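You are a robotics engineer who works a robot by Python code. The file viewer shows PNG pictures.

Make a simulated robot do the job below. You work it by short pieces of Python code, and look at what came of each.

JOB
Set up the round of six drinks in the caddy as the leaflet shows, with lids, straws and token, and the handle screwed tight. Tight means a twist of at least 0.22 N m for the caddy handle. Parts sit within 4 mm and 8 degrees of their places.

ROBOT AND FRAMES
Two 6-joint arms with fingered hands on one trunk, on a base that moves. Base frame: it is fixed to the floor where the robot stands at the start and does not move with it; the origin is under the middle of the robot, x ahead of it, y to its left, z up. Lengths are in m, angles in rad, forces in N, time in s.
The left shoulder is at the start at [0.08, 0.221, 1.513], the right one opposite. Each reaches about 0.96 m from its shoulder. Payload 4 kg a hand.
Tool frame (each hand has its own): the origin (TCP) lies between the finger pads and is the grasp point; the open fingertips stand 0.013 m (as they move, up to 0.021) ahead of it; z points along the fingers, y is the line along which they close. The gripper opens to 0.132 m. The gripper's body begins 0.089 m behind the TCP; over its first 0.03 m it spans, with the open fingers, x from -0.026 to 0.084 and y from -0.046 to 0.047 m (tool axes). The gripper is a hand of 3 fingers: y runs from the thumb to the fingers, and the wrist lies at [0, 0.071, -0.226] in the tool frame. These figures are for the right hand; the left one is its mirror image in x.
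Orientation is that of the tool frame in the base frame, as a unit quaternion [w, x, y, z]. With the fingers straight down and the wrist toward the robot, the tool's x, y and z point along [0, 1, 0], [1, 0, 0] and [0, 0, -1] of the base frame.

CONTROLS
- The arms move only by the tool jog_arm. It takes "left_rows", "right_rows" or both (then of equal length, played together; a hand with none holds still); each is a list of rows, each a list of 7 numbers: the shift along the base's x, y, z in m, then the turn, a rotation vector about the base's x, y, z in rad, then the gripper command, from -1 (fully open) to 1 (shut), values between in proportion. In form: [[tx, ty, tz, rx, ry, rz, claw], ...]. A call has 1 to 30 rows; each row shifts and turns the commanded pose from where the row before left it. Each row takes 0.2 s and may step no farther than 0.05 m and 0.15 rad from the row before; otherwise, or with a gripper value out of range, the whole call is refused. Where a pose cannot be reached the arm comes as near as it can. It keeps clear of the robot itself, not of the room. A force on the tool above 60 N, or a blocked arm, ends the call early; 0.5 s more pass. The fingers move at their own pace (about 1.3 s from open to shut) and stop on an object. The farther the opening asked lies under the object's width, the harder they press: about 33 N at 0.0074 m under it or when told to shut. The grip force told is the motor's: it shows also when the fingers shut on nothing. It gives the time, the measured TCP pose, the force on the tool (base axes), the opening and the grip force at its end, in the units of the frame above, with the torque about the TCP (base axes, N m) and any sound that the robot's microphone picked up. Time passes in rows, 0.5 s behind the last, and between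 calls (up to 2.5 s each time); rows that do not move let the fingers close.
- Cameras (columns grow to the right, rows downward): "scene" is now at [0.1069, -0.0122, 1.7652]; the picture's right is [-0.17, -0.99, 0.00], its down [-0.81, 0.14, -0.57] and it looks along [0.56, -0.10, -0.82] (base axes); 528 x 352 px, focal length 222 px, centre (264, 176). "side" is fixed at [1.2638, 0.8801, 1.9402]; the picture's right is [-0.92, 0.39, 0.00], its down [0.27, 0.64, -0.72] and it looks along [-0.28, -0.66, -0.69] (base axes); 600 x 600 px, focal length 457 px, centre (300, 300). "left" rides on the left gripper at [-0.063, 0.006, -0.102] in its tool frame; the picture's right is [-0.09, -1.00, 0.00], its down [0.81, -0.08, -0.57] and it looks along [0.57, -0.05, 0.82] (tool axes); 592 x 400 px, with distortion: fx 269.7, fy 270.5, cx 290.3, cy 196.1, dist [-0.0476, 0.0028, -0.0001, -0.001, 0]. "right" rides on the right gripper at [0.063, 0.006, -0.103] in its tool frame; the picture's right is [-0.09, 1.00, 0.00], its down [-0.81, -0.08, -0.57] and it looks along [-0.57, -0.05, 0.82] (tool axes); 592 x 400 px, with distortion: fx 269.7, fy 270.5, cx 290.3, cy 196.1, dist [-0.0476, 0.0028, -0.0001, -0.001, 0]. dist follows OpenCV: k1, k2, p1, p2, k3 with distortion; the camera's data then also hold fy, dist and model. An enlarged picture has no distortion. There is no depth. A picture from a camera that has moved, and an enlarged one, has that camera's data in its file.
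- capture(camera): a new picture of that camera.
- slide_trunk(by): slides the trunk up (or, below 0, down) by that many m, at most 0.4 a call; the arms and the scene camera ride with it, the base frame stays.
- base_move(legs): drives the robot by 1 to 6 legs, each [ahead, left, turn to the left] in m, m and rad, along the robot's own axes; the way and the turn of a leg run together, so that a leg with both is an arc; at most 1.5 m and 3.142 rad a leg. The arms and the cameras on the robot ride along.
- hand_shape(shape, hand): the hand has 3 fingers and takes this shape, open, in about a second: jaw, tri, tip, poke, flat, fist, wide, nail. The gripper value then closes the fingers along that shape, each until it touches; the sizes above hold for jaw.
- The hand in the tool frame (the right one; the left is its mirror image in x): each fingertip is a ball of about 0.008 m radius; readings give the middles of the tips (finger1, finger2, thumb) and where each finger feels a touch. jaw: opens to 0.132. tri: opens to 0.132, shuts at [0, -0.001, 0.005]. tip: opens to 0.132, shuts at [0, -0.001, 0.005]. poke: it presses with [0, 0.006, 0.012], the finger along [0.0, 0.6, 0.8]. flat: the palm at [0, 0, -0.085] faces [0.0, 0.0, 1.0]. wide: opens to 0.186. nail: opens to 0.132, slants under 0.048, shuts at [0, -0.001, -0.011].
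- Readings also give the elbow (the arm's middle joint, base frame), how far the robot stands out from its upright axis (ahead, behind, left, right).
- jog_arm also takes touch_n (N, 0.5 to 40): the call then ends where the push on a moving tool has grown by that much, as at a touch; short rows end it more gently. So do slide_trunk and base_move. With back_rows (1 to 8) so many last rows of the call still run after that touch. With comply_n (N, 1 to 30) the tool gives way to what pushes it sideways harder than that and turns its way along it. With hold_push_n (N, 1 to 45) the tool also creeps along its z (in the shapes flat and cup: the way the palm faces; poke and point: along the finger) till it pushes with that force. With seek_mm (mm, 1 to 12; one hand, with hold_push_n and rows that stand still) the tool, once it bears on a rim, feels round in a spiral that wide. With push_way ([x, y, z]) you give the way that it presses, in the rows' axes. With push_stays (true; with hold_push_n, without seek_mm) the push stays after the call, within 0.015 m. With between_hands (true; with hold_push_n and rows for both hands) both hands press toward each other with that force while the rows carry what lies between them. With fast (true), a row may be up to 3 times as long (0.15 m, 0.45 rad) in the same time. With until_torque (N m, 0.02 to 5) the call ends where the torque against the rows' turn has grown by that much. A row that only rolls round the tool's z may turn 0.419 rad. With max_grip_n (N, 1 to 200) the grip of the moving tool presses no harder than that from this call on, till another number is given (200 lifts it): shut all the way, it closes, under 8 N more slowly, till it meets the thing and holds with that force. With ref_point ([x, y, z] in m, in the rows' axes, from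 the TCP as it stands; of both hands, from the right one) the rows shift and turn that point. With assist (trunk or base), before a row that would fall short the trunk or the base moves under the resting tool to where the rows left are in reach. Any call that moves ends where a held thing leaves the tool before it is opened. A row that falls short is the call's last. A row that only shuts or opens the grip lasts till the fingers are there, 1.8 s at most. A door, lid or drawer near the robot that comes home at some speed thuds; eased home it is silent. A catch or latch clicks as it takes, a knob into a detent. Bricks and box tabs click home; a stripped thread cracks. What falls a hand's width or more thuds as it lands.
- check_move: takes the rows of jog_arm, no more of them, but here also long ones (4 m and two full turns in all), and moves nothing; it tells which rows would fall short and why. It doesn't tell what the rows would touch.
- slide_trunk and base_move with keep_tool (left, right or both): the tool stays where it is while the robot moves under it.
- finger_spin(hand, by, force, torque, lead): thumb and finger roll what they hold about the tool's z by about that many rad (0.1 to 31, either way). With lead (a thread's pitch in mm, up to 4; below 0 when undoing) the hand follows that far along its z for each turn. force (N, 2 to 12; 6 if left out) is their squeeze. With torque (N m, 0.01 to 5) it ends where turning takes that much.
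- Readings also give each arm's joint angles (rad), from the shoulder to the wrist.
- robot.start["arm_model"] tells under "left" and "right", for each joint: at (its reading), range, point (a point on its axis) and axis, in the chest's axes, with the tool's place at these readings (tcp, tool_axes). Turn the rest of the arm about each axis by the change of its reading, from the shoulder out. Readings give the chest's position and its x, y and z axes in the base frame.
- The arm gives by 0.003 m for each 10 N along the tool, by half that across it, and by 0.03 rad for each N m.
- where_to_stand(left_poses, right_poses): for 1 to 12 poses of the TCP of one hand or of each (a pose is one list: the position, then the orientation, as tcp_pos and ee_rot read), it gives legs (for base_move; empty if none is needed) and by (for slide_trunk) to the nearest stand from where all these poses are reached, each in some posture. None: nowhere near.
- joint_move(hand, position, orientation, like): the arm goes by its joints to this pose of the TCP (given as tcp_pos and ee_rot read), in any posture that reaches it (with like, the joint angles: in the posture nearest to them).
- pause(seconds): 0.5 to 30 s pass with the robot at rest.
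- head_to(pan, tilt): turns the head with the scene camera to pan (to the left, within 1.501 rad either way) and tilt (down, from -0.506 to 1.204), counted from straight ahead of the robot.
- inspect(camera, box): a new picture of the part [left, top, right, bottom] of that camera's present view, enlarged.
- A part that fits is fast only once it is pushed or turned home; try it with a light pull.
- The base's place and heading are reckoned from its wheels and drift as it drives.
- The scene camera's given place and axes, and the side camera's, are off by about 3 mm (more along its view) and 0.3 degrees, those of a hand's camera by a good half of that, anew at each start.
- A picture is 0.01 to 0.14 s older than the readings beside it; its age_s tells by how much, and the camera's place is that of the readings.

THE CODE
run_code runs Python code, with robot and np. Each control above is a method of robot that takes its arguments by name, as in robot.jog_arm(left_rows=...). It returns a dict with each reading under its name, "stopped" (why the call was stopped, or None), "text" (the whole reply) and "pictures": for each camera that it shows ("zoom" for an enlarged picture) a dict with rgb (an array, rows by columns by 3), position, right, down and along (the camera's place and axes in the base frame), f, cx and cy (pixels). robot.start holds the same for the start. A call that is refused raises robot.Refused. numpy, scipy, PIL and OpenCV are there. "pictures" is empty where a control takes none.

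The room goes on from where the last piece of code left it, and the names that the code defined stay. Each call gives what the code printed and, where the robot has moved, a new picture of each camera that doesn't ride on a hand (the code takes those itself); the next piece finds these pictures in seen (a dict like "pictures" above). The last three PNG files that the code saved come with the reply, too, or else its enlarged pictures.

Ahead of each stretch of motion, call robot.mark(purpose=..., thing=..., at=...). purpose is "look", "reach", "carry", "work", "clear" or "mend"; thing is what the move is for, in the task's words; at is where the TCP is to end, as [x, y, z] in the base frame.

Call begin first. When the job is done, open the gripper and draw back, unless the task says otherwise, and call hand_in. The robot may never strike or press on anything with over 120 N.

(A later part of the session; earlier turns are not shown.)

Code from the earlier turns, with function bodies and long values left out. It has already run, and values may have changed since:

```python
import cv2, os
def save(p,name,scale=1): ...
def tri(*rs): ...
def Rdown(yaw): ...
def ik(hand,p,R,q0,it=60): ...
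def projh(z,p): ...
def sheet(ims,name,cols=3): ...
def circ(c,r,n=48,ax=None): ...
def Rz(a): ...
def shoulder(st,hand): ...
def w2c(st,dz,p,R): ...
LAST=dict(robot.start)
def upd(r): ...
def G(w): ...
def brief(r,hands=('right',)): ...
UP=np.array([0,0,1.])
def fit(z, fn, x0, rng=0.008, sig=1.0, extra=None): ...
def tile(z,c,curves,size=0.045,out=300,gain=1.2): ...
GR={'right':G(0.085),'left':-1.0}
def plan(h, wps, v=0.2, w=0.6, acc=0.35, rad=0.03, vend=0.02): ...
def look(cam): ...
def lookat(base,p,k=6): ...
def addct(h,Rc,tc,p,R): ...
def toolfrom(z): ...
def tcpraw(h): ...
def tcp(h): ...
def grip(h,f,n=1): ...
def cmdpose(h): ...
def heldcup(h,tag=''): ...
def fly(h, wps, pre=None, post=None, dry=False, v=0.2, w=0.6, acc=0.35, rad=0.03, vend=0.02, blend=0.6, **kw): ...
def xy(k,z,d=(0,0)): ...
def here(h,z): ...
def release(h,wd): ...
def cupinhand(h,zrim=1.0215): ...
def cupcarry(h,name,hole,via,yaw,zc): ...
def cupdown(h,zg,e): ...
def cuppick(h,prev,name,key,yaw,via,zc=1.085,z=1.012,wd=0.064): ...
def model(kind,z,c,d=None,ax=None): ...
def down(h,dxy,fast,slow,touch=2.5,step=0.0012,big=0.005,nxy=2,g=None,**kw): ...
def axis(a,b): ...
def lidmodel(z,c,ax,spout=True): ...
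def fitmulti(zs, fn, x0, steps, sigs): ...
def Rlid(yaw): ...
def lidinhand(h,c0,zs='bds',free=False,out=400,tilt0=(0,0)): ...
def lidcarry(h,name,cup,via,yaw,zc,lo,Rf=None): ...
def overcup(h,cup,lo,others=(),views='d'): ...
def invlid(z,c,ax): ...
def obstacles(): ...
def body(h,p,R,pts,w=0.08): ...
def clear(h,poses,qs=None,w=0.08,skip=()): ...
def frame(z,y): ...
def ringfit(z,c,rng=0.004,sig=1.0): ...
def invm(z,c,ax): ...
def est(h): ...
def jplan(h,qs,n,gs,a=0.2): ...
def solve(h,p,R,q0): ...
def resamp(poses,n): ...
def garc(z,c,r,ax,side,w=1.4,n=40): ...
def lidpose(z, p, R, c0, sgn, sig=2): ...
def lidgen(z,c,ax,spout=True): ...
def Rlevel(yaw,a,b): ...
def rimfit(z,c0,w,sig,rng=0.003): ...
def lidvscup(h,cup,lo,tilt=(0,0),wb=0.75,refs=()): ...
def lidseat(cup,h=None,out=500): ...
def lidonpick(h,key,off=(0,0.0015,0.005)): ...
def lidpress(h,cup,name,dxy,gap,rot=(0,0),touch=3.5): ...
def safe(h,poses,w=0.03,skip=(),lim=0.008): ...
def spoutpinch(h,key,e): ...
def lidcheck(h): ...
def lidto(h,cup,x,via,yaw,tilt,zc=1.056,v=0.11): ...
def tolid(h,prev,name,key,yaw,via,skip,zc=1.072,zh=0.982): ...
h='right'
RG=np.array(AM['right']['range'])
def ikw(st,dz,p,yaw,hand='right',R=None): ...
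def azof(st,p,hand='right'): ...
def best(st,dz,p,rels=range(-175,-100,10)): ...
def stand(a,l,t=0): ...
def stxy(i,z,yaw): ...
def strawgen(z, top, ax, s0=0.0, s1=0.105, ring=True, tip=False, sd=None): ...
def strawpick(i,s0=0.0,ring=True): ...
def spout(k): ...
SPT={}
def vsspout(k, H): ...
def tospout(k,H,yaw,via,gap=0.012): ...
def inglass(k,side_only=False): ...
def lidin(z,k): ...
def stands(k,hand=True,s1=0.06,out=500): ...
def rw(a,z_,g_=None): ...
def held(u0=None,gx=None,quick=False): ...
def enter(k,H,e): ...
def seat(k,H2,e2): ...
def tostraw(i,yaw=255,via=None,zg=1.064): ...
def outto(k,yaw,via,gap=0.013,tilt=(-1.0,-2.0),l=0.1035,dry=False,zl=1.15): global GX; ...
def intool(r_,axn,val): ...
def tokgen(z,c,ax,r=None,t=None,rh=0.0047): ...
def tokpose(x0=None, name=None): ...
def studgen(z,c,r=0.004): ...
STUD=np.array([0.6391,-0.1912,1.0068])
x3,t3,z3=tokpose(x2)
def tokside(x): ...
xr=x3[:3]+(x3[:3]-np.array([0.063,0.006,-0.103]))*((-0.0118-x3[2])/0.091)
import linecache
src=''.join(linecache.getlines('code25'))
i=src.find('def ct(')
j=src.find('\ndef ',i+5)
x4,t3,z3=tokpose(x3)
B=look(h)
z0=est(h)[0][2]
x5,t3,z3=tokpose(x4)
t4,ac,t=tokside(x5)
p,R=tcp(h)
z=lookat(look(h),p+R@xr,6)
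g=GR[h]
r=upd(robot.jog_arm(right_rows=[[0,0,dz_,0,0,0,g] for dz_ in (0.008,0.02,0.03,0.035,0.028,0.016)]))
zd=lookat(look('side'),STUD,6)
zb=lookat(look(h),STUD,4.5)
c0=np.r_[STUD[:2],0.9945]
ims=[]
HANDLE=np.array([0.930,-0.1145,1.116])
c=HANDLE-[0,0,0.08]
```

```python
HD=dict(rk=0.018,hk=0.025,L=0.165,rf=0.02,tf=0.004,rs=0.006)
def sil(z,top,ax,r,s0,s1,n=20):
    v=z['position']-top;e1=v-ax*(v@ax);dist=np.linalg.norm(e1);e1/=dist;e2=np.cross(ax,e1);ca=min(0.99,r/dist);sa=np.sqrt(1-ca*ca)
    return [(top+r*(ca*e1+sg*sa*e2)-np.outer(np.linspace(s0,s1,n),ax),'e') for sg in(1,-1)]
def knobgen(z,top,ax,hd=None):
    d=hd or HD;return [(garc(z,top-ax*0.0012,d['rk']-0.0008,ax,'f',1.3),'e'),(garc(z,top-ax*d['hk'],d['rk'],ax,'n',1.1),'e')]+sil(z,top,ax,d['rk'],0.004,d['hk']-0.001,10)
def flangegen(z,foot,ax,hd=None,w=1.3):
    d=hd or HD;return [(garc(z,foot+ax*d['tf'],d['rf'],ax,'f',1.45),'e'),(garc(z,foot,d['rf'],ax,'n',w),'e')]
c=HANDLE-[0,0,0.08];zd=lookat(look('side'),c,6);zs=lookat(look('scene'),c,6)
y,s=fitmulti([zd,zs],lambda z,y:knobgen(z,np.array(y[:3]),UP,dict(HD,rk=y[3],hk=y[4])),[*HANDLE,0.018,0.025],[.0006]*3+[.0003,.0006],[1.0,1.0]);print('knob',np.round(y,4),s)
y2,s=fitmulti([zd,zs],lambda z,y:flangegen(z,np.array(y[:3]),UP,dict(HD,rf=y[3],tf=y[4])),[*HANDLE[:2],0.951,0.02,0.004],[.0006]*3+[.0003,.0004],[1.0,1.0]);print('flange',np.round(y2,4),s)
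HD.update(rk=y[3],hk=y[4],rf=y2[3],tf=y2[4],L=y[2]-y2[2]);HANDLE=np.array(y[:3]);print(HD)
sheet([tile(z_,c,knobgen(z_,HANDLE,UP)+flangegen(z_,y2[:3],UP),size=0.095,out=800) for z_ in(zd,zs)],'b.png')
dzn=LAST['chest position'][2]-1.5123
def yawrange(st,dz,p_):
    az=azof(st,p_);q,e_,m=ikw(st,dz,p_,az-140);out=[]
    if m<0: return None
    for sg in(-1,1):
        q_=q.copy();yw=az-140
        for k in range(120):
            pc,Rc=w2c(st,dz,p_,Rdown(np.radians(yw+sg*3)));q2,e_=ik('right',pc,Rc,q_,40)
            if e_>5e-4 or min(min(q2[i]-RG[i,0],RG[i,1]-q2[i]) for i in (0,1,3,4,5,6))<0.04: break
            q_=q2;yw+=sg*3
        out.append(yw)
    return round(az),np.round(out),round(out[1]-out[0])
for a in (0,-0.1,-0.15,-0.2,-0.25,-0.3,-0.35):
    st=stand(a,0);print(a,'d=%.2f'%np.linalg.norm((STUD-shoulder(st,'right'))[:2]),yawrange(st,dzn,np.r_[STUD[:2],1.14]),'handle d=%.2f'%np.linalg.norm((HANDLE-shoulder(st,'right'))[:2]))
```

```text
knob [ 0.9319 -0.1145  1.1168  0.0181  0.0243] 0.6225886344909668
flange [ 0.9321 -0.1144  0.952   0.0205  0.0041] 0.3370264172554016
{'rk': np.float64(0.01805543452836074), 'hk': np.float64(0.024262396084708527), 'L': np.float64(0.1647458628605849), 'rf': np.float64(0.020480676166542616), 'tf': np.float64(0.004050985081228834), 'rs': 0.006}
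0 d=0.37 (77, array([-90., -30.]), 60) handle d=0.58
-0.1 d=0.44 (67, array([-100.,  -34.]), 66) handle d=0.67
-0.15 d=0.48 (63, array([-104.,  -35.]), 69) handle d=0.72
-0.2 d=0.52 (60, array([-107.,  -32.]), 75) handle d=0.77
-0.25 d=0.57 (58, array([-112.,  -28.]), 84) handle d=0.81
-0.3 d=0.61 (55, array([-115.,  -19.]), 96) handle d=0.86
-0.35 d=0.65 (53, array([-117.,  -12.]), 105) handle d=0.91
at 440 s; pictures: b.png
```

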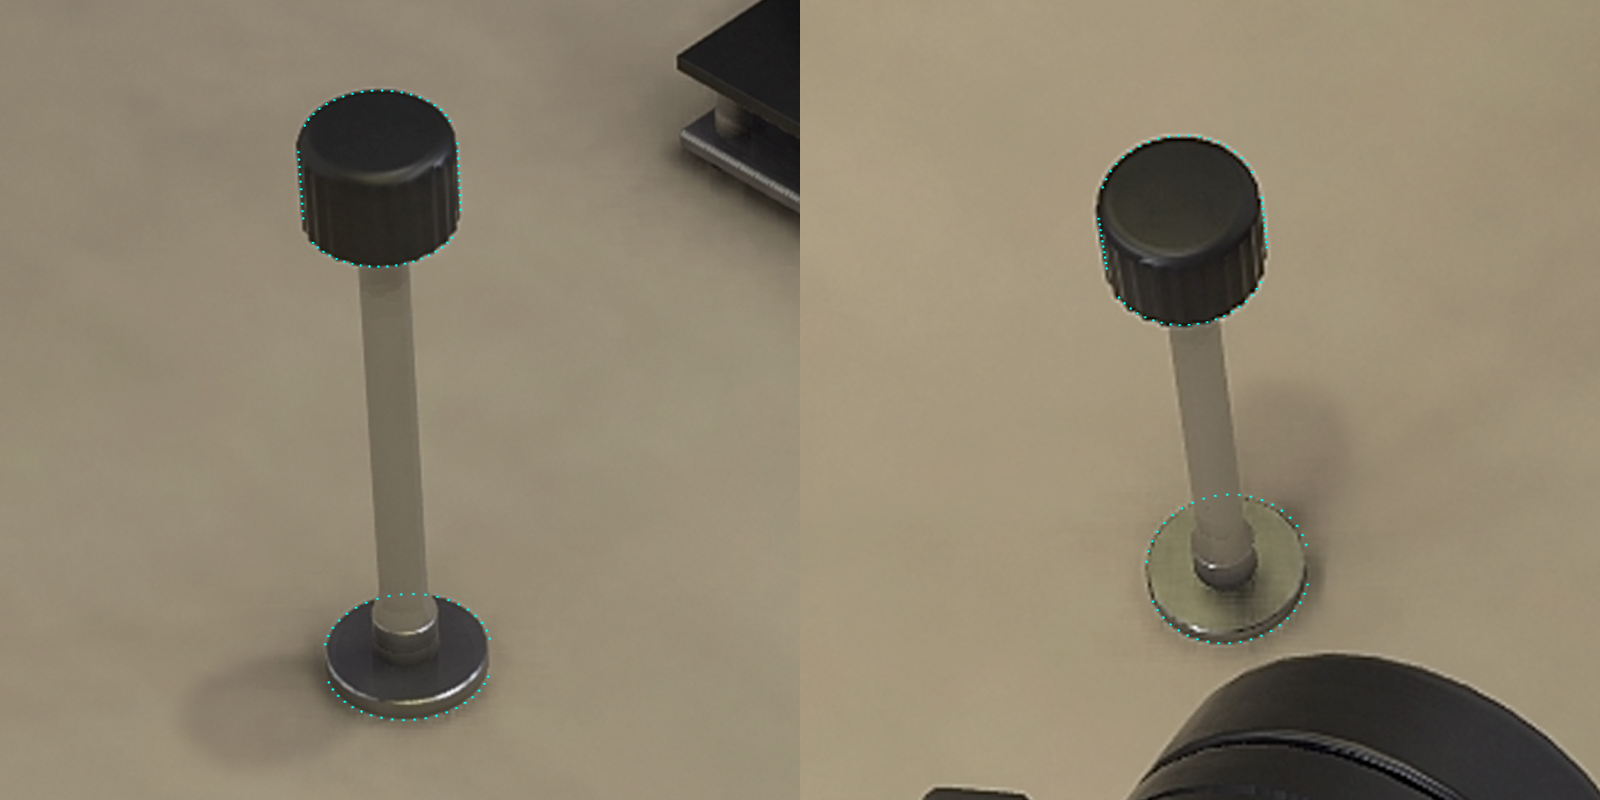

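```python
KG=np.array([0,0.001,0]);yaw=280;o=Rdown(np.radians(yaw))@KG
robot.mark(purpose='reach',thing='caddy handle',at=[float(HANDLE[0]-o[0]),float(HANDLE[1]-o[1]),1.093])
fly(h,[(np.array([0.80,-0.15,1.145]),283,G(0.048)),(np.r_[(HANDLE-o)[:2],1.135],yaw,G(0.048))],v=0.22,rad=0.08)
def knobpick():
    p,R=tcp(h);z=lookat(look(h),HANDLE-[0,0,0.01],2.4)
    y,s=fit(z,lambda y:knobgen(z,np.r_[y,HANDLE[2]],UP),HANDLE[:2],0.004,1.5);c=np.r_[y,HANDLE[2]];e=(c-p-R@KG)[:2]
    print('knob',np.round(c,4),'in tool',np.round(R.T@(c-p)*1000,1),'move',np.round(e*1000,1),round(s,2));return e,tile(z,c,knobgen(z,c,UP),size=0.04,out=600)
e,t1=knobpick();assert np.linalg.norm(e)<0.005
g=GR[h];dz_=1.0927-est(h)[0][2]
r=upd(robot.jog_arm(right_rows=[[float(e[0])*f,float(e[1])*f,float(dz_)*k,0,0,0,g] for f,k in [(0.7,0.12),(0.3,0.25),(0,0.3),(0,0.22),(0,0.11)]]));brief(r)
e,t2=knobpick();sheet([t1,t2],'a.png')
```

```text
rows 11 ikerr 0.0001 q3 1.48 2.23 q5 -1.63 q6 2.61 low elbow [ 0.5567 -0.5415  1.2057]
t=442.3 stopped=None
 right p=[ 0.9342 -0.1146  1.1323] yaw=280.0 z=[ 0.001 -0.005] F=[-0.3, 1.2, 0.8] T=[0.0, -0.07, -0.03] w=0.0468 gf=0.1
 right joints allow a turn about the tool's z of: [0.698, -0.873]
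 miss(mm) [ 2.4 -1.  -2.7] meas-cmd [ 1.4 -2.1 -3.1]
knob [ 0.9322 -0.1135  1.1168] in tool [-1.8 -1.5 15.5] move [-2.2  2.1] 0.55
t=443.7 stopped=None
 right p=[ 0.9298 -0.1097  1.0931] yaw=279.9 z=[-0.001 -0.006] F=[-0.7, -0.8, -0.1] T=[-0.03, 0.03, -0.02] w=0.0468 gf=0.0
 right joints allow a turn about the tool's z of: [0.698, -1.047]
knob [ 0.9305 -0.1114  1.1168] in tool [  0.4   1.9 -23.7] move [ 0.6 -0.7] 0.52
at 444 s; pictures: scene, side, a.png
```

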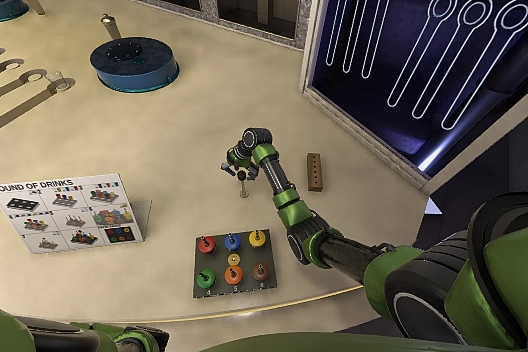

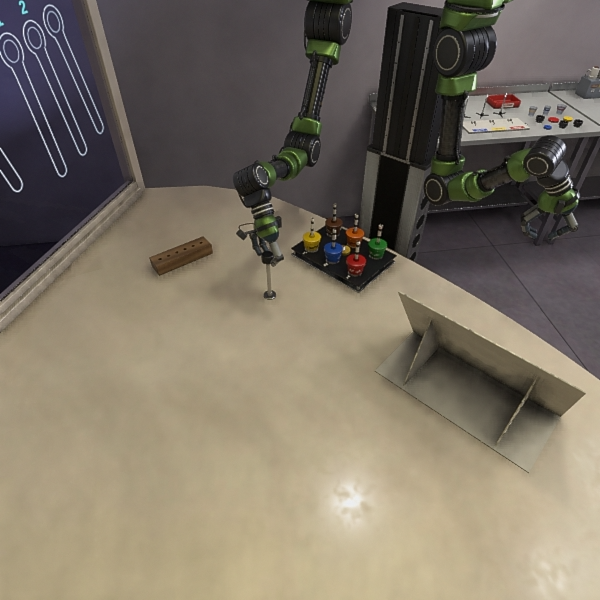

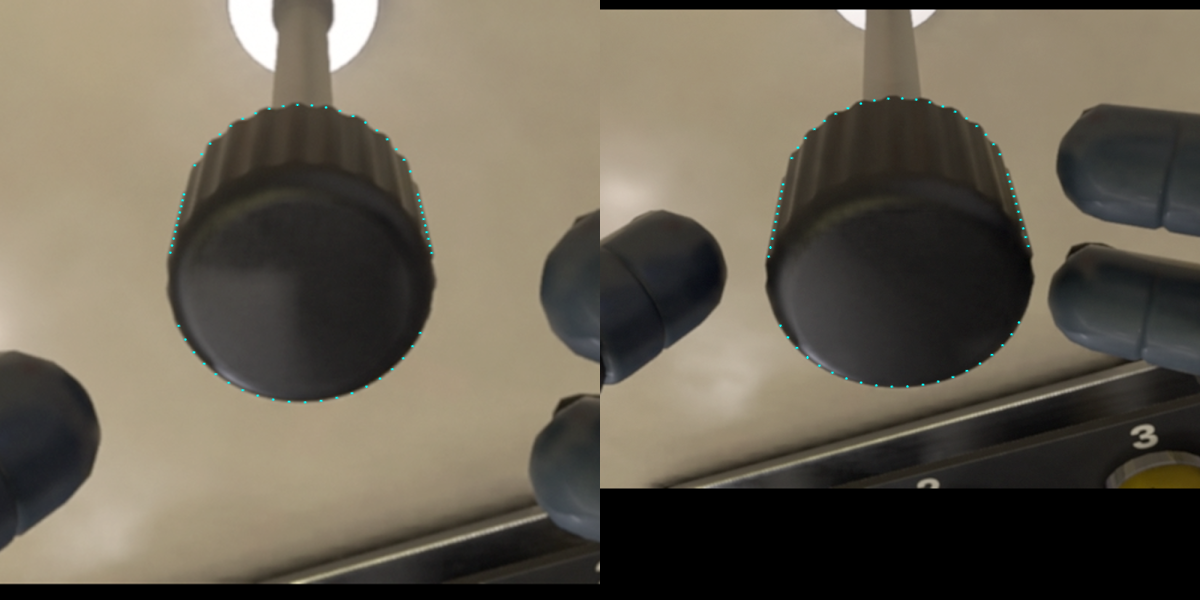

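```python
r=grip(h,10)
robot.mark(purpose='carry',thing='caddy handle',at=[0.638,-0.190,1.14])
r=upd(robot.jog_arm(right_rows=[[0,0,dz_,0,0,0,1.0] for dz_ in (0.006,0.012,0.012)]));brief(r)
def handlegen(z,top,ax,knob=True):
    foot=top-ax*HD['L'];cs=flangegen(z,foot,ax,w=1.45 if z['cam']=='side' else 1.7)+sil(z,top,ax,HD['rs'],0.04 if z['cam']=='side' else 0.07,0.135,20)
    if z['cam']!='side': cs=cs[1:]+knobgen(z,top,ax)
    return cs
def hpose(x0=None):
    # x=(top in the tool, a, b): hand camera first, then the side camera across its view
    p,R=tcp(h);B=look(h);x0=np.array([0,0.001,-0.024,0,0]) if x0 is None else np.array(x0)
    W=lambda x:(p+R@x[:3],-R@axis(x[3],x[4]))
    top,ax=W(x0);zb=lookat(B,top-ax*0.03,1.9)
    y,_=fit(zb,lambda y:knobgen(zb,*W(np.r_[y,x0[2:]])),x0[:2],0.002,1.5);x0=np.r_[y,x0[2:]]
    y,_=fit(zb,lambda y:handlegen(zb,*W(np.r_[x0[:3],y*6]))[:3],x0[3:]/6,0.006,1.5)
    x,s=fitmulti([zb],lambda z,x:handlegen(z,*W(x)),np.r_[x0[:3],y*6],[.0004]*3+[.003]*2,[1.5])
    top,ax=W(x);foot=top-ax*HD['L']
    zd=lookat(look('side'),top-ax*0.11,6);v=(zd['position']-foot)*[1,1,0];v/=np.linalg.norm(v);t=np.array([-v[1],v[0],0])
    def f2(z,w):
        a2=ax+t*w[2];a2/=np.linalg.norm(a2);return handlegen(z,foot+t*w[0]+UP*w[1]+a2*HD['L'],a2)
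    w0,_=fit(zd,lambda w:f2(zd,np.r_[w,0]),[0,0],0.004,1.0);w,s2=fitmulti([zd],f2,np.r_[w0,0],[.0004,.0004,.004],[1.0])
    print('hand: top in tool',np.round(x[:3]*1000,1),'tilt tool',np.round(np.degrees(x[3:]),2),'world',np.round(np.degrees(ax[:2]),2),'foot',np.round(foot,4),'%.2f'%s,'| side: across %.1f up %.1f tilt %.2f'%(w[0]*1000,w[1]*1000,np.degrees(w[2])),'%.2f'%s2)
    ims=[tile(zb,top-ax*0.03,handlegen(zb,top,ax),size=0.045,out=700),tile(zd,top-ax*0.11,f2(zd,w),size=0.085,out=700)]
    return dict(x=x,top=top,ax=ax,foot=foot,w=w,t=t,v=v,B=B,zd=zd,ims=ims,fl=R.T@(foot-p))
Hh=hpose();sheet(Hh['ims'],'a.png')
```

```text
t=445.4 stopped=None
 right p=[ 0.9298 -0.1099  1.0927] yaw=279.9 z=[-0.001 -0.007] F=[-0.1, -0.7, 0.4] T=[-0.06, -0.03, 0.01] w=0.0286 gf=10.2
 left_mean force: [0.06, 0.03, -0.01]
 right_mean force: [0.08, -0.26, 0.05]
 right_touch: [[0.0085, 0.0179, -0.0074], [-0.0072, 0.0177, -0.0067], [-0.0003, -0.0162, -0.0119]]
 right joints allow a turn about the tool's z of: [0.698, -1.047]
[[0.0125, 0.0233, -0.0108], [-0.0126, 0.0225, -0.0104], [0.0003, -0.0224, -0.0138]]
t=446.6 stopped=None
 right p=[ 0.9276 -0.1116  1.1222] yaw=279.9 z=[-0.002 -0.006] F=[0.0, -0.6, -0.8] T=[0.0, 0.02, -0.01] w=0.0280 gf=9.7
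 right_touch: [[0.0079, 0.0179, -0.008], [-0.0084, 0.017, -0.0078], [0.0006, -0.0146, -0.0121]]
 right joints allow a turn about the tool's z of: [0.698, -0.873]
hand: top in tool [  0.8   2.7 -25.2] tilt tool [-0.7  -2.36] world [ 1.19 -1.83] foot [ 0.9255 -0.1087  0.9828] 0.43 | side: across -5.2 up -0.7 tilt 0.68 0.34
at 447 s; pictures: scene, side, a.png
```

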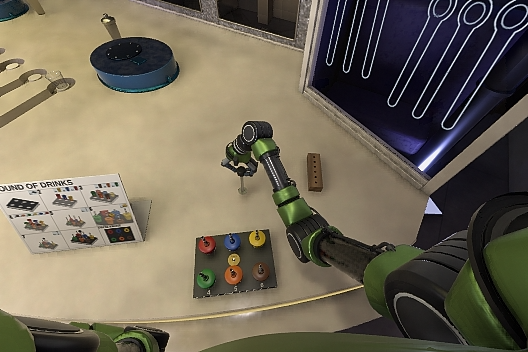

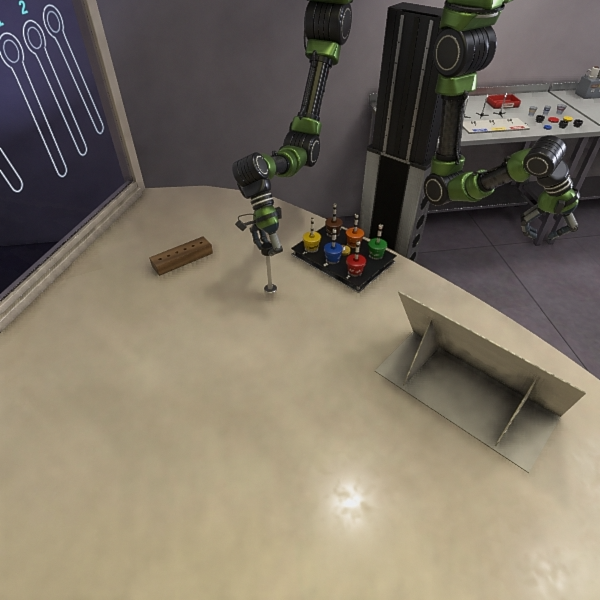

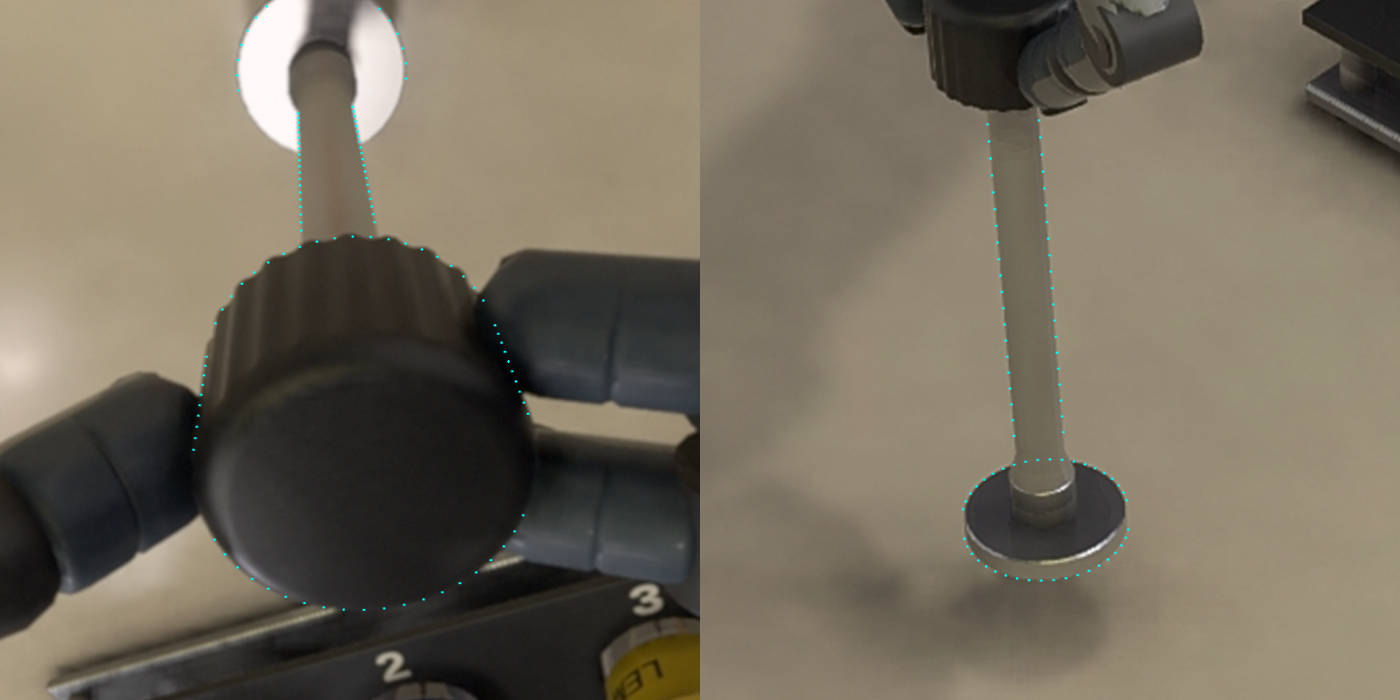

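```python
def hpose(x0=None):
    p,R=tcp(h);B=look(h);x0=np.array([0,0.001,-0.024,0,0]) if x0 is None else np.array(x0)
    W=lambda x:(p+R@x[:3],-R@axis(x[3],x[4]))
    top,ax=W(x0);zb=lookat(B,top-ax*0.036,1.6)
    y,_=fit(zb,lambda y:knobgen(zb,*W(np.r_[y,x0[2:]])),x0[:2],0.002,1.5);x0=np.r_[y,x0[2:]]
    y,_=fit(zb,lambda y:handlegen(zb,*W(np.r_[x0[:3],y*6]))[:3],x0[3:]/6,0.006,1.2)
    x,s=fitmulti([zb],lambda z,x:handlegen(z,*W(x)),np.r_[x0[:3],y*6],[.0004]*3+[.003]*2,[1.2])
    top,ax=W(x);foot=top-ax*HD['L']
    zd=lookat(look('side'),top-ax*0.11,6);v=(zd['position']-foot)*[1,1,0];v/=np.linalg.norm(v);t=np.array([-v[1],v[0],0])
    def f2(z,w):
        a2=ax+t*w[2];a2/=np.linalg.norm(a2);return handlegen(z,foot+t*w[0]+UP*w[1]+a2*HD['L'],a2)
    w0,_=fit(zd,lambda w:f2(zd,np.r_[w,0]),[0,0],0.004,1.0);w,s2=fitmulti([zd],f2,np.r_[w0,0],[.0004,.0004,.004],[1.0])
    print('hand: top in tool',np.round(x[:3]*1000,1),'tilt tool',np.round(np.degrees(x[3:]),2),'world',np.round(np.degrees(ax[:2]),2),'foot',np.round(foot,4),'%.2f'%s,'| side: across %.1f up %.1f tilt %.2f'%(w[0]*1000,w[1]*1000,np.degrees(w[2])),'%.2f'%s2)
    ims=[tile(zb,top-ax*0.036,handlegen(zb,top,ax),size=0.058,out=700),tile(zd,top-ax*0.11,f2(zd,w),size=0.085,out=700)]
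    return dict(x=x,top=top,ax=ax,foot=foot,w=w,t=t,v=v,B=B,zd=zd,ims=ims,fl=R.T@(foot-p))
Hh=hpose(Hh['x']);tl_=np.degrees(Hh['x'][3:]);fl=Hh['fl']
def footat(xy_,zf,yaw): Rt=Rlevel(yaw,*tl_);return (np.r_[xy_,zf]-Rt@fl,Rt,None)
wp=[footat([0.86,-0.137],1.048,281),footat([0.711,-0.208],1.049,288),footat([0.668,-0.222],1.049,298),footat(STUD[:2],1.046,308)]
ps=plan(h,wp,v=0.16,acc=0.2,rad=0.025)
ft=np.array([q+Rq@fl for q,Rq,_ in ps])
for k in SPT: dd=np.linalg.norm(ft[:,:2]-SPT[k][:2],axis=1);print(k,round(dd.min(),3),round(ft[dd.argmin(),2],3),end=' | ')
fly(h,wp,v=0.16,acc=0.2,rad=0.025)
Hh=hpose(Hh['x']);sheet(Hh['ims'],'a.png');print(np.round((Hh['foot']-STUD)*1000,1))
```

```text
hand: top in tool [  0.8   2.7 -25. ] tilt tool [-0.51 -2.35] world [ 1.   -1.86] foot [ 0.926  -0.1086  0.9826] 0.43 | side: across -4.7 up -0.3 tilt 0.51 0.34
c1 0.109 1.046 | c2 0.046 1.049 | c3 0.049 1.049 | c4 0.108 1.046 | c5 0.058 1.046 | c6 0.094 1.048 | rows 15 ikerr 0.0001 q3 1.5 2.33 q5 -1.87 q6 2.51 low elbow [ 0.572  -0.5151  1.2087]
t=450.2 stopped=None
 right p=[ 0.6405 -0.1886  1.1861] yaw=308.1 z=[ 0.03  -0.022] F=[0.2, -0.2, -0.9] T=[-0.01, -0.03, 0.01] w=0.0279 gf=10.4
 right_touch: [[0.0081, 0.0165, -0.007], [-0.0082, 0.0166, -0.0068], [-0.0005, -0.0154, -0.0122]]
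 right joints allow a turn about the tool's z of: [0.698, -0.175]
 miss(mm) [2.9 1.6 0.4] meas-cmd [ 0.7  0.4 -0.8]
hand: top in tool [  0.8   2.2 -24.9] tilt tool [-0.15 -1.71] world [-0.53  0.02] foot [ 0.6433 -0.1893  1.0464] 0.35 | side: across -0.6 up 2.2 tilt -0.01 0.42
[ 4.2  1.9 39.6]
at 450 s; pictures: scene, side, a.png
```

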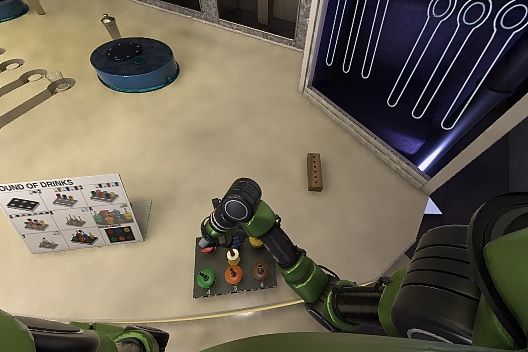

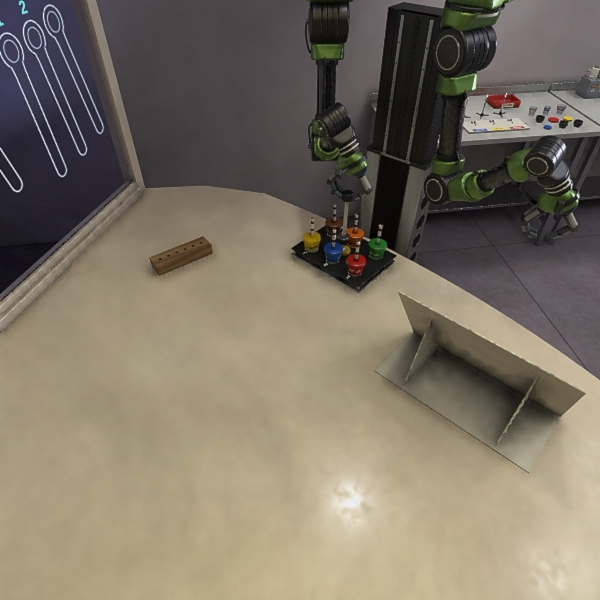

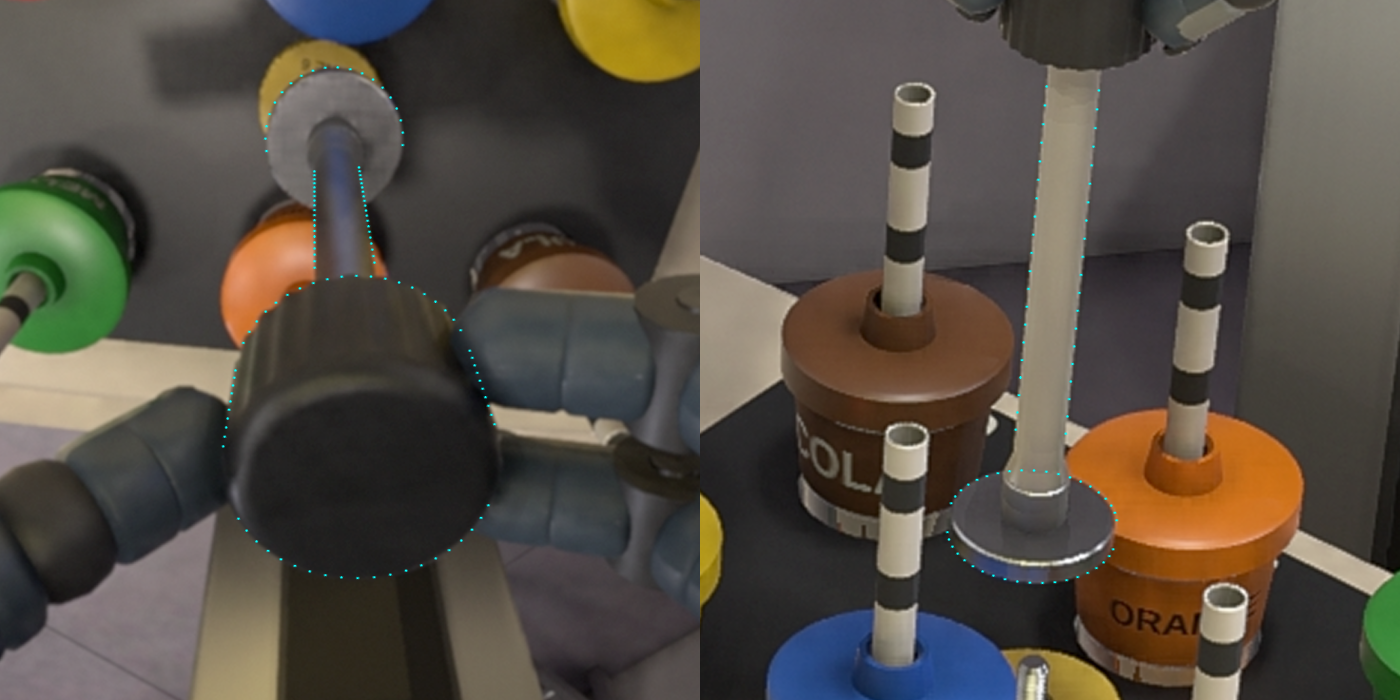

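```python
HD['rf']=0.02
def vsstud(Hh,wt=1.3):
    B=Hh['B'];foot=Hh['foot'];ax=Hh['ax'];z=lookat(B,(foot+STUD)/2,5.5);c0=np.r_[STUD[:2],0.9945]
    ff=lambda y:[(garc(z,np.r_[y,foot[2]]+ax*0.002,0.0201,ax,'n',2.5,60),'e')];yf,sf=fit(z,ff,foot[:2],0.002,1.5);fh=np.r_[yf,foot[2]]
    ft=lambda y:[(garc(z,np.r_[y,0.9855],0.022,UP,'n',wt,40),'e')];yt,st_=fit(z,ft,STUD[:2],0.003,1.5);sh=np.r_[yt+[0.0006,-0.0004],STUD[2]]
    eh=fh-sh;print(' hand cam: stud d',np.round((sh-STUD)[:2]*1000,1),'%.2f %.2f'%(st_,sf),'foot-stud',np.round(eh*1000,1))
    zd=lookat(look('side'),(foot+STUD)/2,6);t=Hh['t']
    f2=lambda w:tokgen(zd,c0+[-0.0006,0.0004,0]+t*w[0]+UP*w[1],UP,rh=0.005)[1:3];w2,s2=fit(zd,f2,[0,0],0.002,1.0);sd=STUD+t*w2[0]+UP*w2[1]
    f3=lambda w:flangegen(zd,sd+eh+t*w[0]+UP*w[1],ax)+sil(zd,sd+eh+t*w[0]+UP*w[1]+ax*HD['L'],ax,HD['rs'],0.08,0.135,12);w,s3=fit(zd,f3,[0,0],0.004,1.0)
    d=fh-B['position'];d/=np.linalg.norm(d);ds=sd+eh-zd['position'];ds/=np.linalg.norm(ds)
    e,res=tri((eh,d),(eh+t*w[0]+UP*w[1],ds));print(' side: token',np.round(w2*1000,1),'foot off',np.round(w*1000,1),'%.2f'%s3,'both: foot-stud',np.round(e*1000,1),'miss %.1f'%(res[0]*2000))
    sheet([tile(z,(foot+STUD)/2,ff(yf)+ft(yt),size=0.035,out=700),tile(zd,(foot+STUD)/2,f2(w2)+f3(w),size=0.05,out=700)],'b.png');return e
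e=vsstud(Hh)
```

```text
hand cam: stud d [0.4 2.5] 0.45 0.46 foot-stud [ 3.4 -0.8 39.6]
 side: token [-0.5 -0.8] foot off [0.5 0.9] 0.40 both: foot-stud [ 3.4 -0.6 40.5] miss 0.6
at 450 s; pictures: b.png
```

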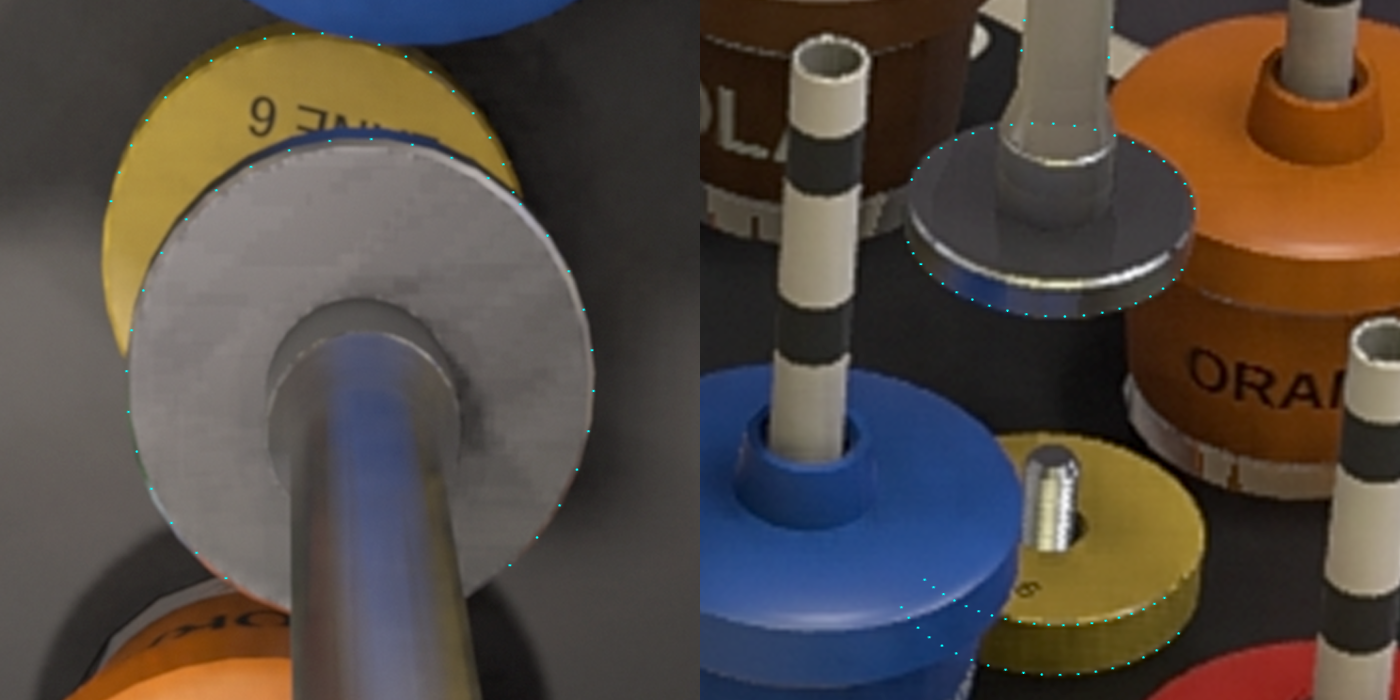

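```python
def vsstud(Hh,wt=1.2):
    B=Hh['B'];foot=Hh['foot'];ax=Hh['ax'];z=lookat(B,(foot+STUD)/2,5.5);c0=np.r_[STUD[:2],0.9945]
    ff=lambda y:[(garc(z,np.r_[y,foot[2]]+ax*0.004,0.02,ax,'f',2.0,50)[np.r_[0:18]],'e'),(garc(z,np.r_[y,foot[2]]+ax*0.004,0.02,ax,'f',2.0,50)[np.r_[32:50]],'e'),(garc(z,np.r_[y,foot[2]]+ax*0.0003,0.02,ax,'n',1.1,30),'e')]
    yf,sf=fit(z,ff,foot[:2],0.002,1.5);fh=np.r_[yf,foot[2]]
    ft=lambda y:[(garc(z,np.r_[y,0.9855],0.022,UP,'n',wt,40),'e'),(garc(z,np.r_[y,0.9945],0.0217,UP,'n',1.6,40),'e')];yt,st_=fit(z,ft,STUD[:2],0.003,1.5);sh=np.r_[yt+[0.0006,-0.0004],STUD[2]]
    eh=fh-sh;print(' hand cam: stud d',np.round((sh-STUD)[:2]*1000,1),'%.2f %.2f'%(st_,sf),'foot-stud',np.round(eh*1000,1))
    zd=lookat(look('side'),(foot+STUD)/2,6);t=Hh['t']
    f2=lambda w:tokgen(zd,c0+[-0.0006,0.0004,0]+t*w[0]+UP*w[1],UP,rh=0.005)[1:3];w2,s2=fit(zd,f2,[0,0],0.002,1.0);sd=STUD+t*w2[0]+UP*w2[1]
    f3=lambda w:flangegen(zd,sd+eh+t*w[0]+UP*w[1],ax)+sil(zd,sd+eh+t*w[0]+UP*w[1]+ax*HD['L'],ax,HD['rs'],0.08,0.135,12);w,s3=fit(zd,f3,[0,0],0.004,1.0)
    d=fh-B['position'];d/=np.linalg.norm(d);ds=sd+eh-zd['position'];ds/=np.linalg.norm(ds)
    e,res=tri((eh,d),(eh+t*w[0]+UP*w[1],ds));print(' side: token',np.round(w2*1000,1),'foot off',np.round(w*1000,1),'%.2f'%s3,'both: foot-stud',np.round(e*1000,1),'miss %.1f'%(res[0]*2000))
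    sheet([tile(z,(foot+STUD)/2,ff(yf)+ft(yt),size=0.035,out=700),tile(zd,(foot+STUD)/2,f2(w2)+f3(w),size=0.05,out=700)],'b.png');return e
e=vsstud(Hh)
p,R=tcp(h);ref=[float(a) for a in Hh['foot']-p];rv=np.cross(Hh['ax'],UP)
fr=[0.1,0.22,0.27,0.23,0.12,0.06];fx=[0.6,0.4,0,0,0,0];fy=[0,0.1,0.25,0.3,0.22,0.13];turn=np.radians(14)
rows=[[float(-e[0]*a),float(-e[1]*a),float(-(e[2]-0.004)*f),float(rv[0]*a),float(rv[1]*a),float(turn*b),1.0] for f,a,b in zip(fr,fx,fy)]
print(robot.check_move(right_rows=rows)['text'].split('\n')[0])
assert np.linalg.norm(e[:2])<0.006
r=upd(robot.jog_arm(right_rows=rows,ref_point=ref));brief(r)
Hh=hpose(Hh['x']);sheet(Hh['ims'],'a.png');e=vsstud(Hh)
```

```text
hand cam: stud d [1.5 3.1] 0.40 0.45 foot-stud [ 2.4 -1.5 39.6]
 side: token [-0.4 -0.8] foot off [-0.2  0.1] 0.40 both: foot-stud [ 2.5 -1.5 39.7] miss 0.2
every row is in reach
t=451.8 stopped=None
 right p=[ 0.6388 -0.1873  1.1503] yaw=321.8 z=[ 0.026 -0.018] F=[0.4, -0.2, -2.7] T=[-0.01, 0.01, -0.01] w=0.0273 gf=10.0
 right_touch: [[0.0072, 0.0172, -0.0055], [-0.0077, 0.0169, -0.0061], [0.0003, -0.0179, -0.0116]]
 right joints allow a turn about the tool's z of: [0.873, -0.175]
hand: top in tool [  0.9   0.9 -24.7] tilt tool [-0.53 -0.03] world [-1.15  1.44] foot [ 0.6428 -0.1908  1.0104] 0.35 | side: across -1.4 up 1.0 tilt -0.25 0.37
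 hand cam: stud d [ 1.2 -4. ] 0.41 0.43 foot-stud [3.  5.4 3.6]
 side: token [-0.2 -0.8] foot off [-4.4  4.8] 0.33 both: foot-stud [5.7 5.7 9.7] miss 4.2
at 452 s; pictures: scene, side, a.png, b.png
```

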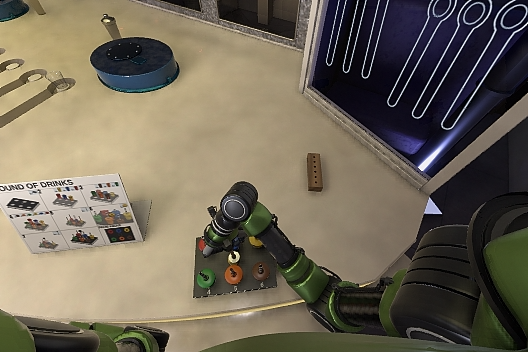

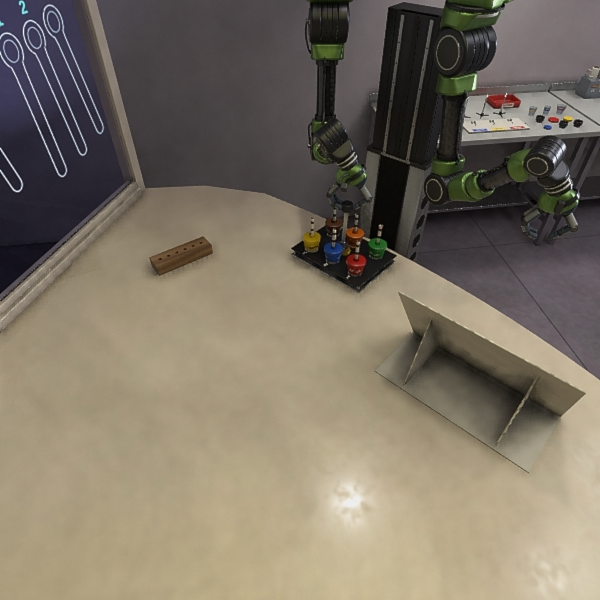

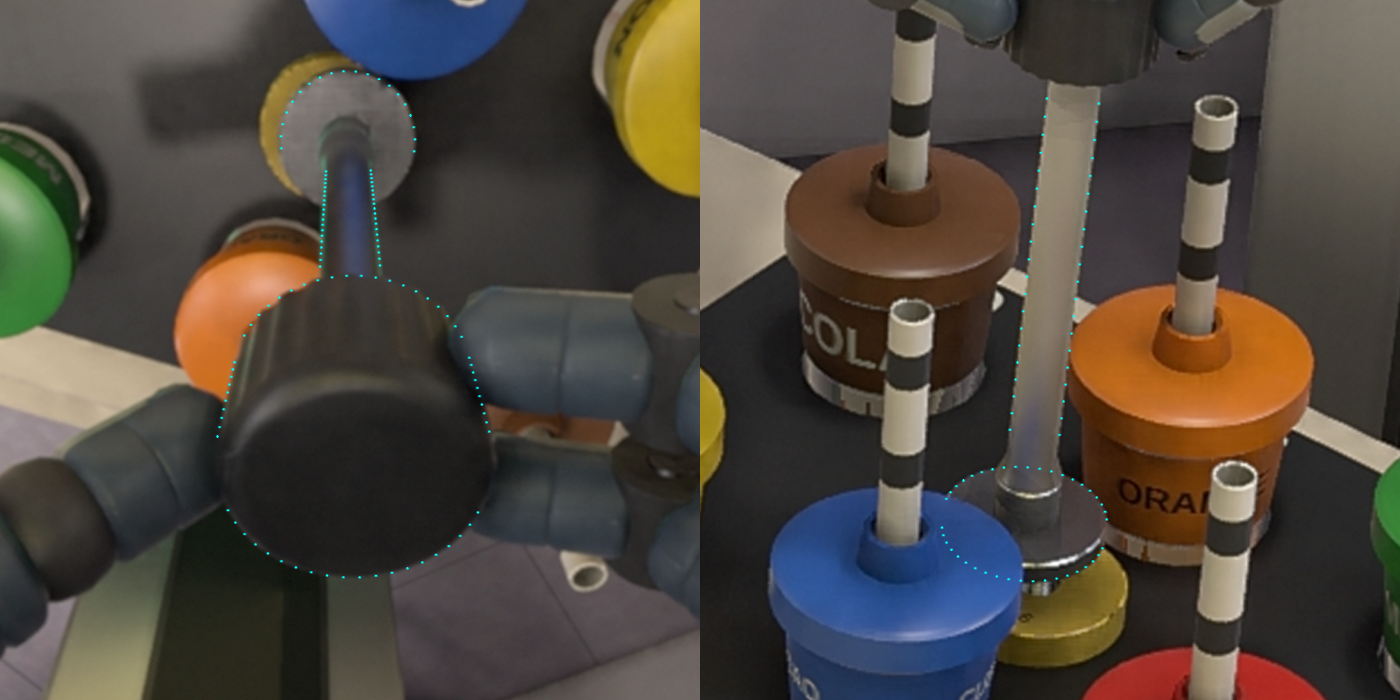

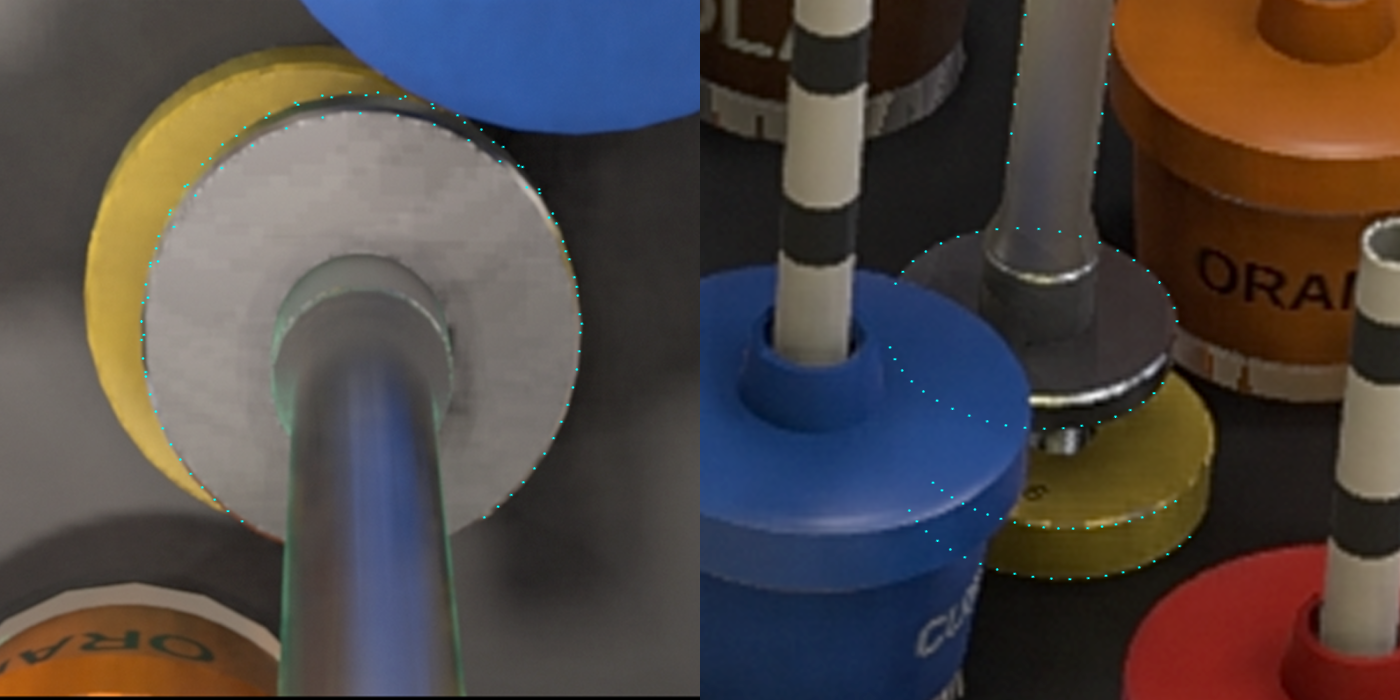

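```python
def vsstud(Hh):
    B=Hh['B'];foot=Hh['foot'];ax=Hh['ax'];z=lookat(B,(foot+STUD)/2,5.0);c0=np.r_[STUD[:2],0.9945]
    ff=lambda y:[(garc(z,np.r_[y,foot[2]]+ax*0.004,0.02,ax,'f',2.0,50)[np.r_[0:18]],'e'),(garc(z,np.r_[y,foot[2]]+ax*0.004,0.02,ax,'f',2.0,50)[np.r_[32:50]],'e'),(garc(z,np.r_[y,foot[2]]+ax*0.0003,0.02,ax,'n',1.1,30),'e')]
    yf,sf=fit(z,ff,foot[:2],0.002,1.5);fh=np.r_[yf,foot[2]]
    im=np.asarray(z['rgb']).astype(float);yel=((im[...,0]+im[...,1])/2-im[...,2])/(im.sum(2)/3+10);z2=dict(z);z2.pop('_g',None);z2['rgb']=np.repeat((np.clip((yel-0.2)/0.25,0,1)*255)[...,None],3,2).astype(np.uint8)
    m=np.zeros(im.shape[:2],np.uint8)
    for pts in (np.vstack([circ(fh,0.0208),circ(fh+ax*0.004,0.0208)]),np.vstack([circ(SPT['c2']-[0,0,0.01],0.033),circ(SPT['c2']-[0,0,0.02],0.033)]),np.vstack([circ(fh,0.008),circ(fh+ax*0.1,0.008)])): cv2.fillConvexPoly(m,cv2.convexHull(projh(z,pts).astype(np.int32)),1)
    z2['_mask']=m
    ft=lambda y:[(garc(z,np.r_[y,0.9855],0.022,UP,'n',1.45,40),'e'),(garc(z,np.r_[y,0.994],0.022,UP,'f',1.65,40),'e')];yt,st_=fit(z2,ft,STUD[:2]+[0,0.002],0.004,1.5);sh=np.r_[yt+[0.0006,-0.0004],STUD[2]]
    eh=fh-sh;print(' hand cam: stud d',np.round((sh-STUD)[:2]*1000,1),'%.2f %.2f'%(st_,sf),'foot-stud',np.round(eh*1000,1))
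    zd=lookat(look('side'),(foot+STUD)/2,6);t=Hh['t']
    f2=lambda w:tokgen(zd,c0+[-0.0006,0.0004,0]+t*w[0]+UP*w[1],UP,rh=0.005)[1:3];w2,s2=fit(zd,f2,[0,0],0.002,1.0);sd=STUD+t*w2[0]+UP*w2[1]
    f3=lambda w:flangegen(zd,sd+eh+t*w[0]+UP*w[1],ax)+sil(zd,sd+eh+t*w[0]+UP*w[1]+ax*HD['L'],ax,HD['rs'],0.08,0.135,12);w,s3=fit(zd,f3,[0,0],0.004,1.0)
    d=fh-B['position'];d/=np.linalg.norm(d);ds=sd+eh-zd['position'];ds/=np.linalg.norm(ds)
    e,res=tri((eh,d),(eh+t*w[0]+UP*w[1],ds));print(' side: token',np.round(w2*1000,1),'foot off',np.round(w*1000,1),'%.2f'%s3,'both: foot-stud',np.round(e*1000,1),'miss %.1f'%(res[0]*2000))
    sheet([tile(z,(foot+STUD)/2,ff(yf)+ft(yt),size=0.035,out=700),tile(zd,(foot+STUD)/2,f2(w2)+f3(w),size=0.05,out=700)],'b.png');return e
e=vsstud(Hh);print(LAST['right_fingertips'])
```

```text
hand cam: stud d [-0.1  2.8] 0.45 0.44 foot-stud [ 4.2 -1.5  3.6]
 side: token [-0.2 -0.8] foot off [0.1 0.7] 0.33 both: foot-stud [ 4.3 -1.3  4.5] miss 0.1
[[0.0118, 0.0224, -0.0112], [-0.0123, 0.0221, -0.0105], [-0.0007, -0.023, -0.0121]]
at 452 s; pictures: b.png
```

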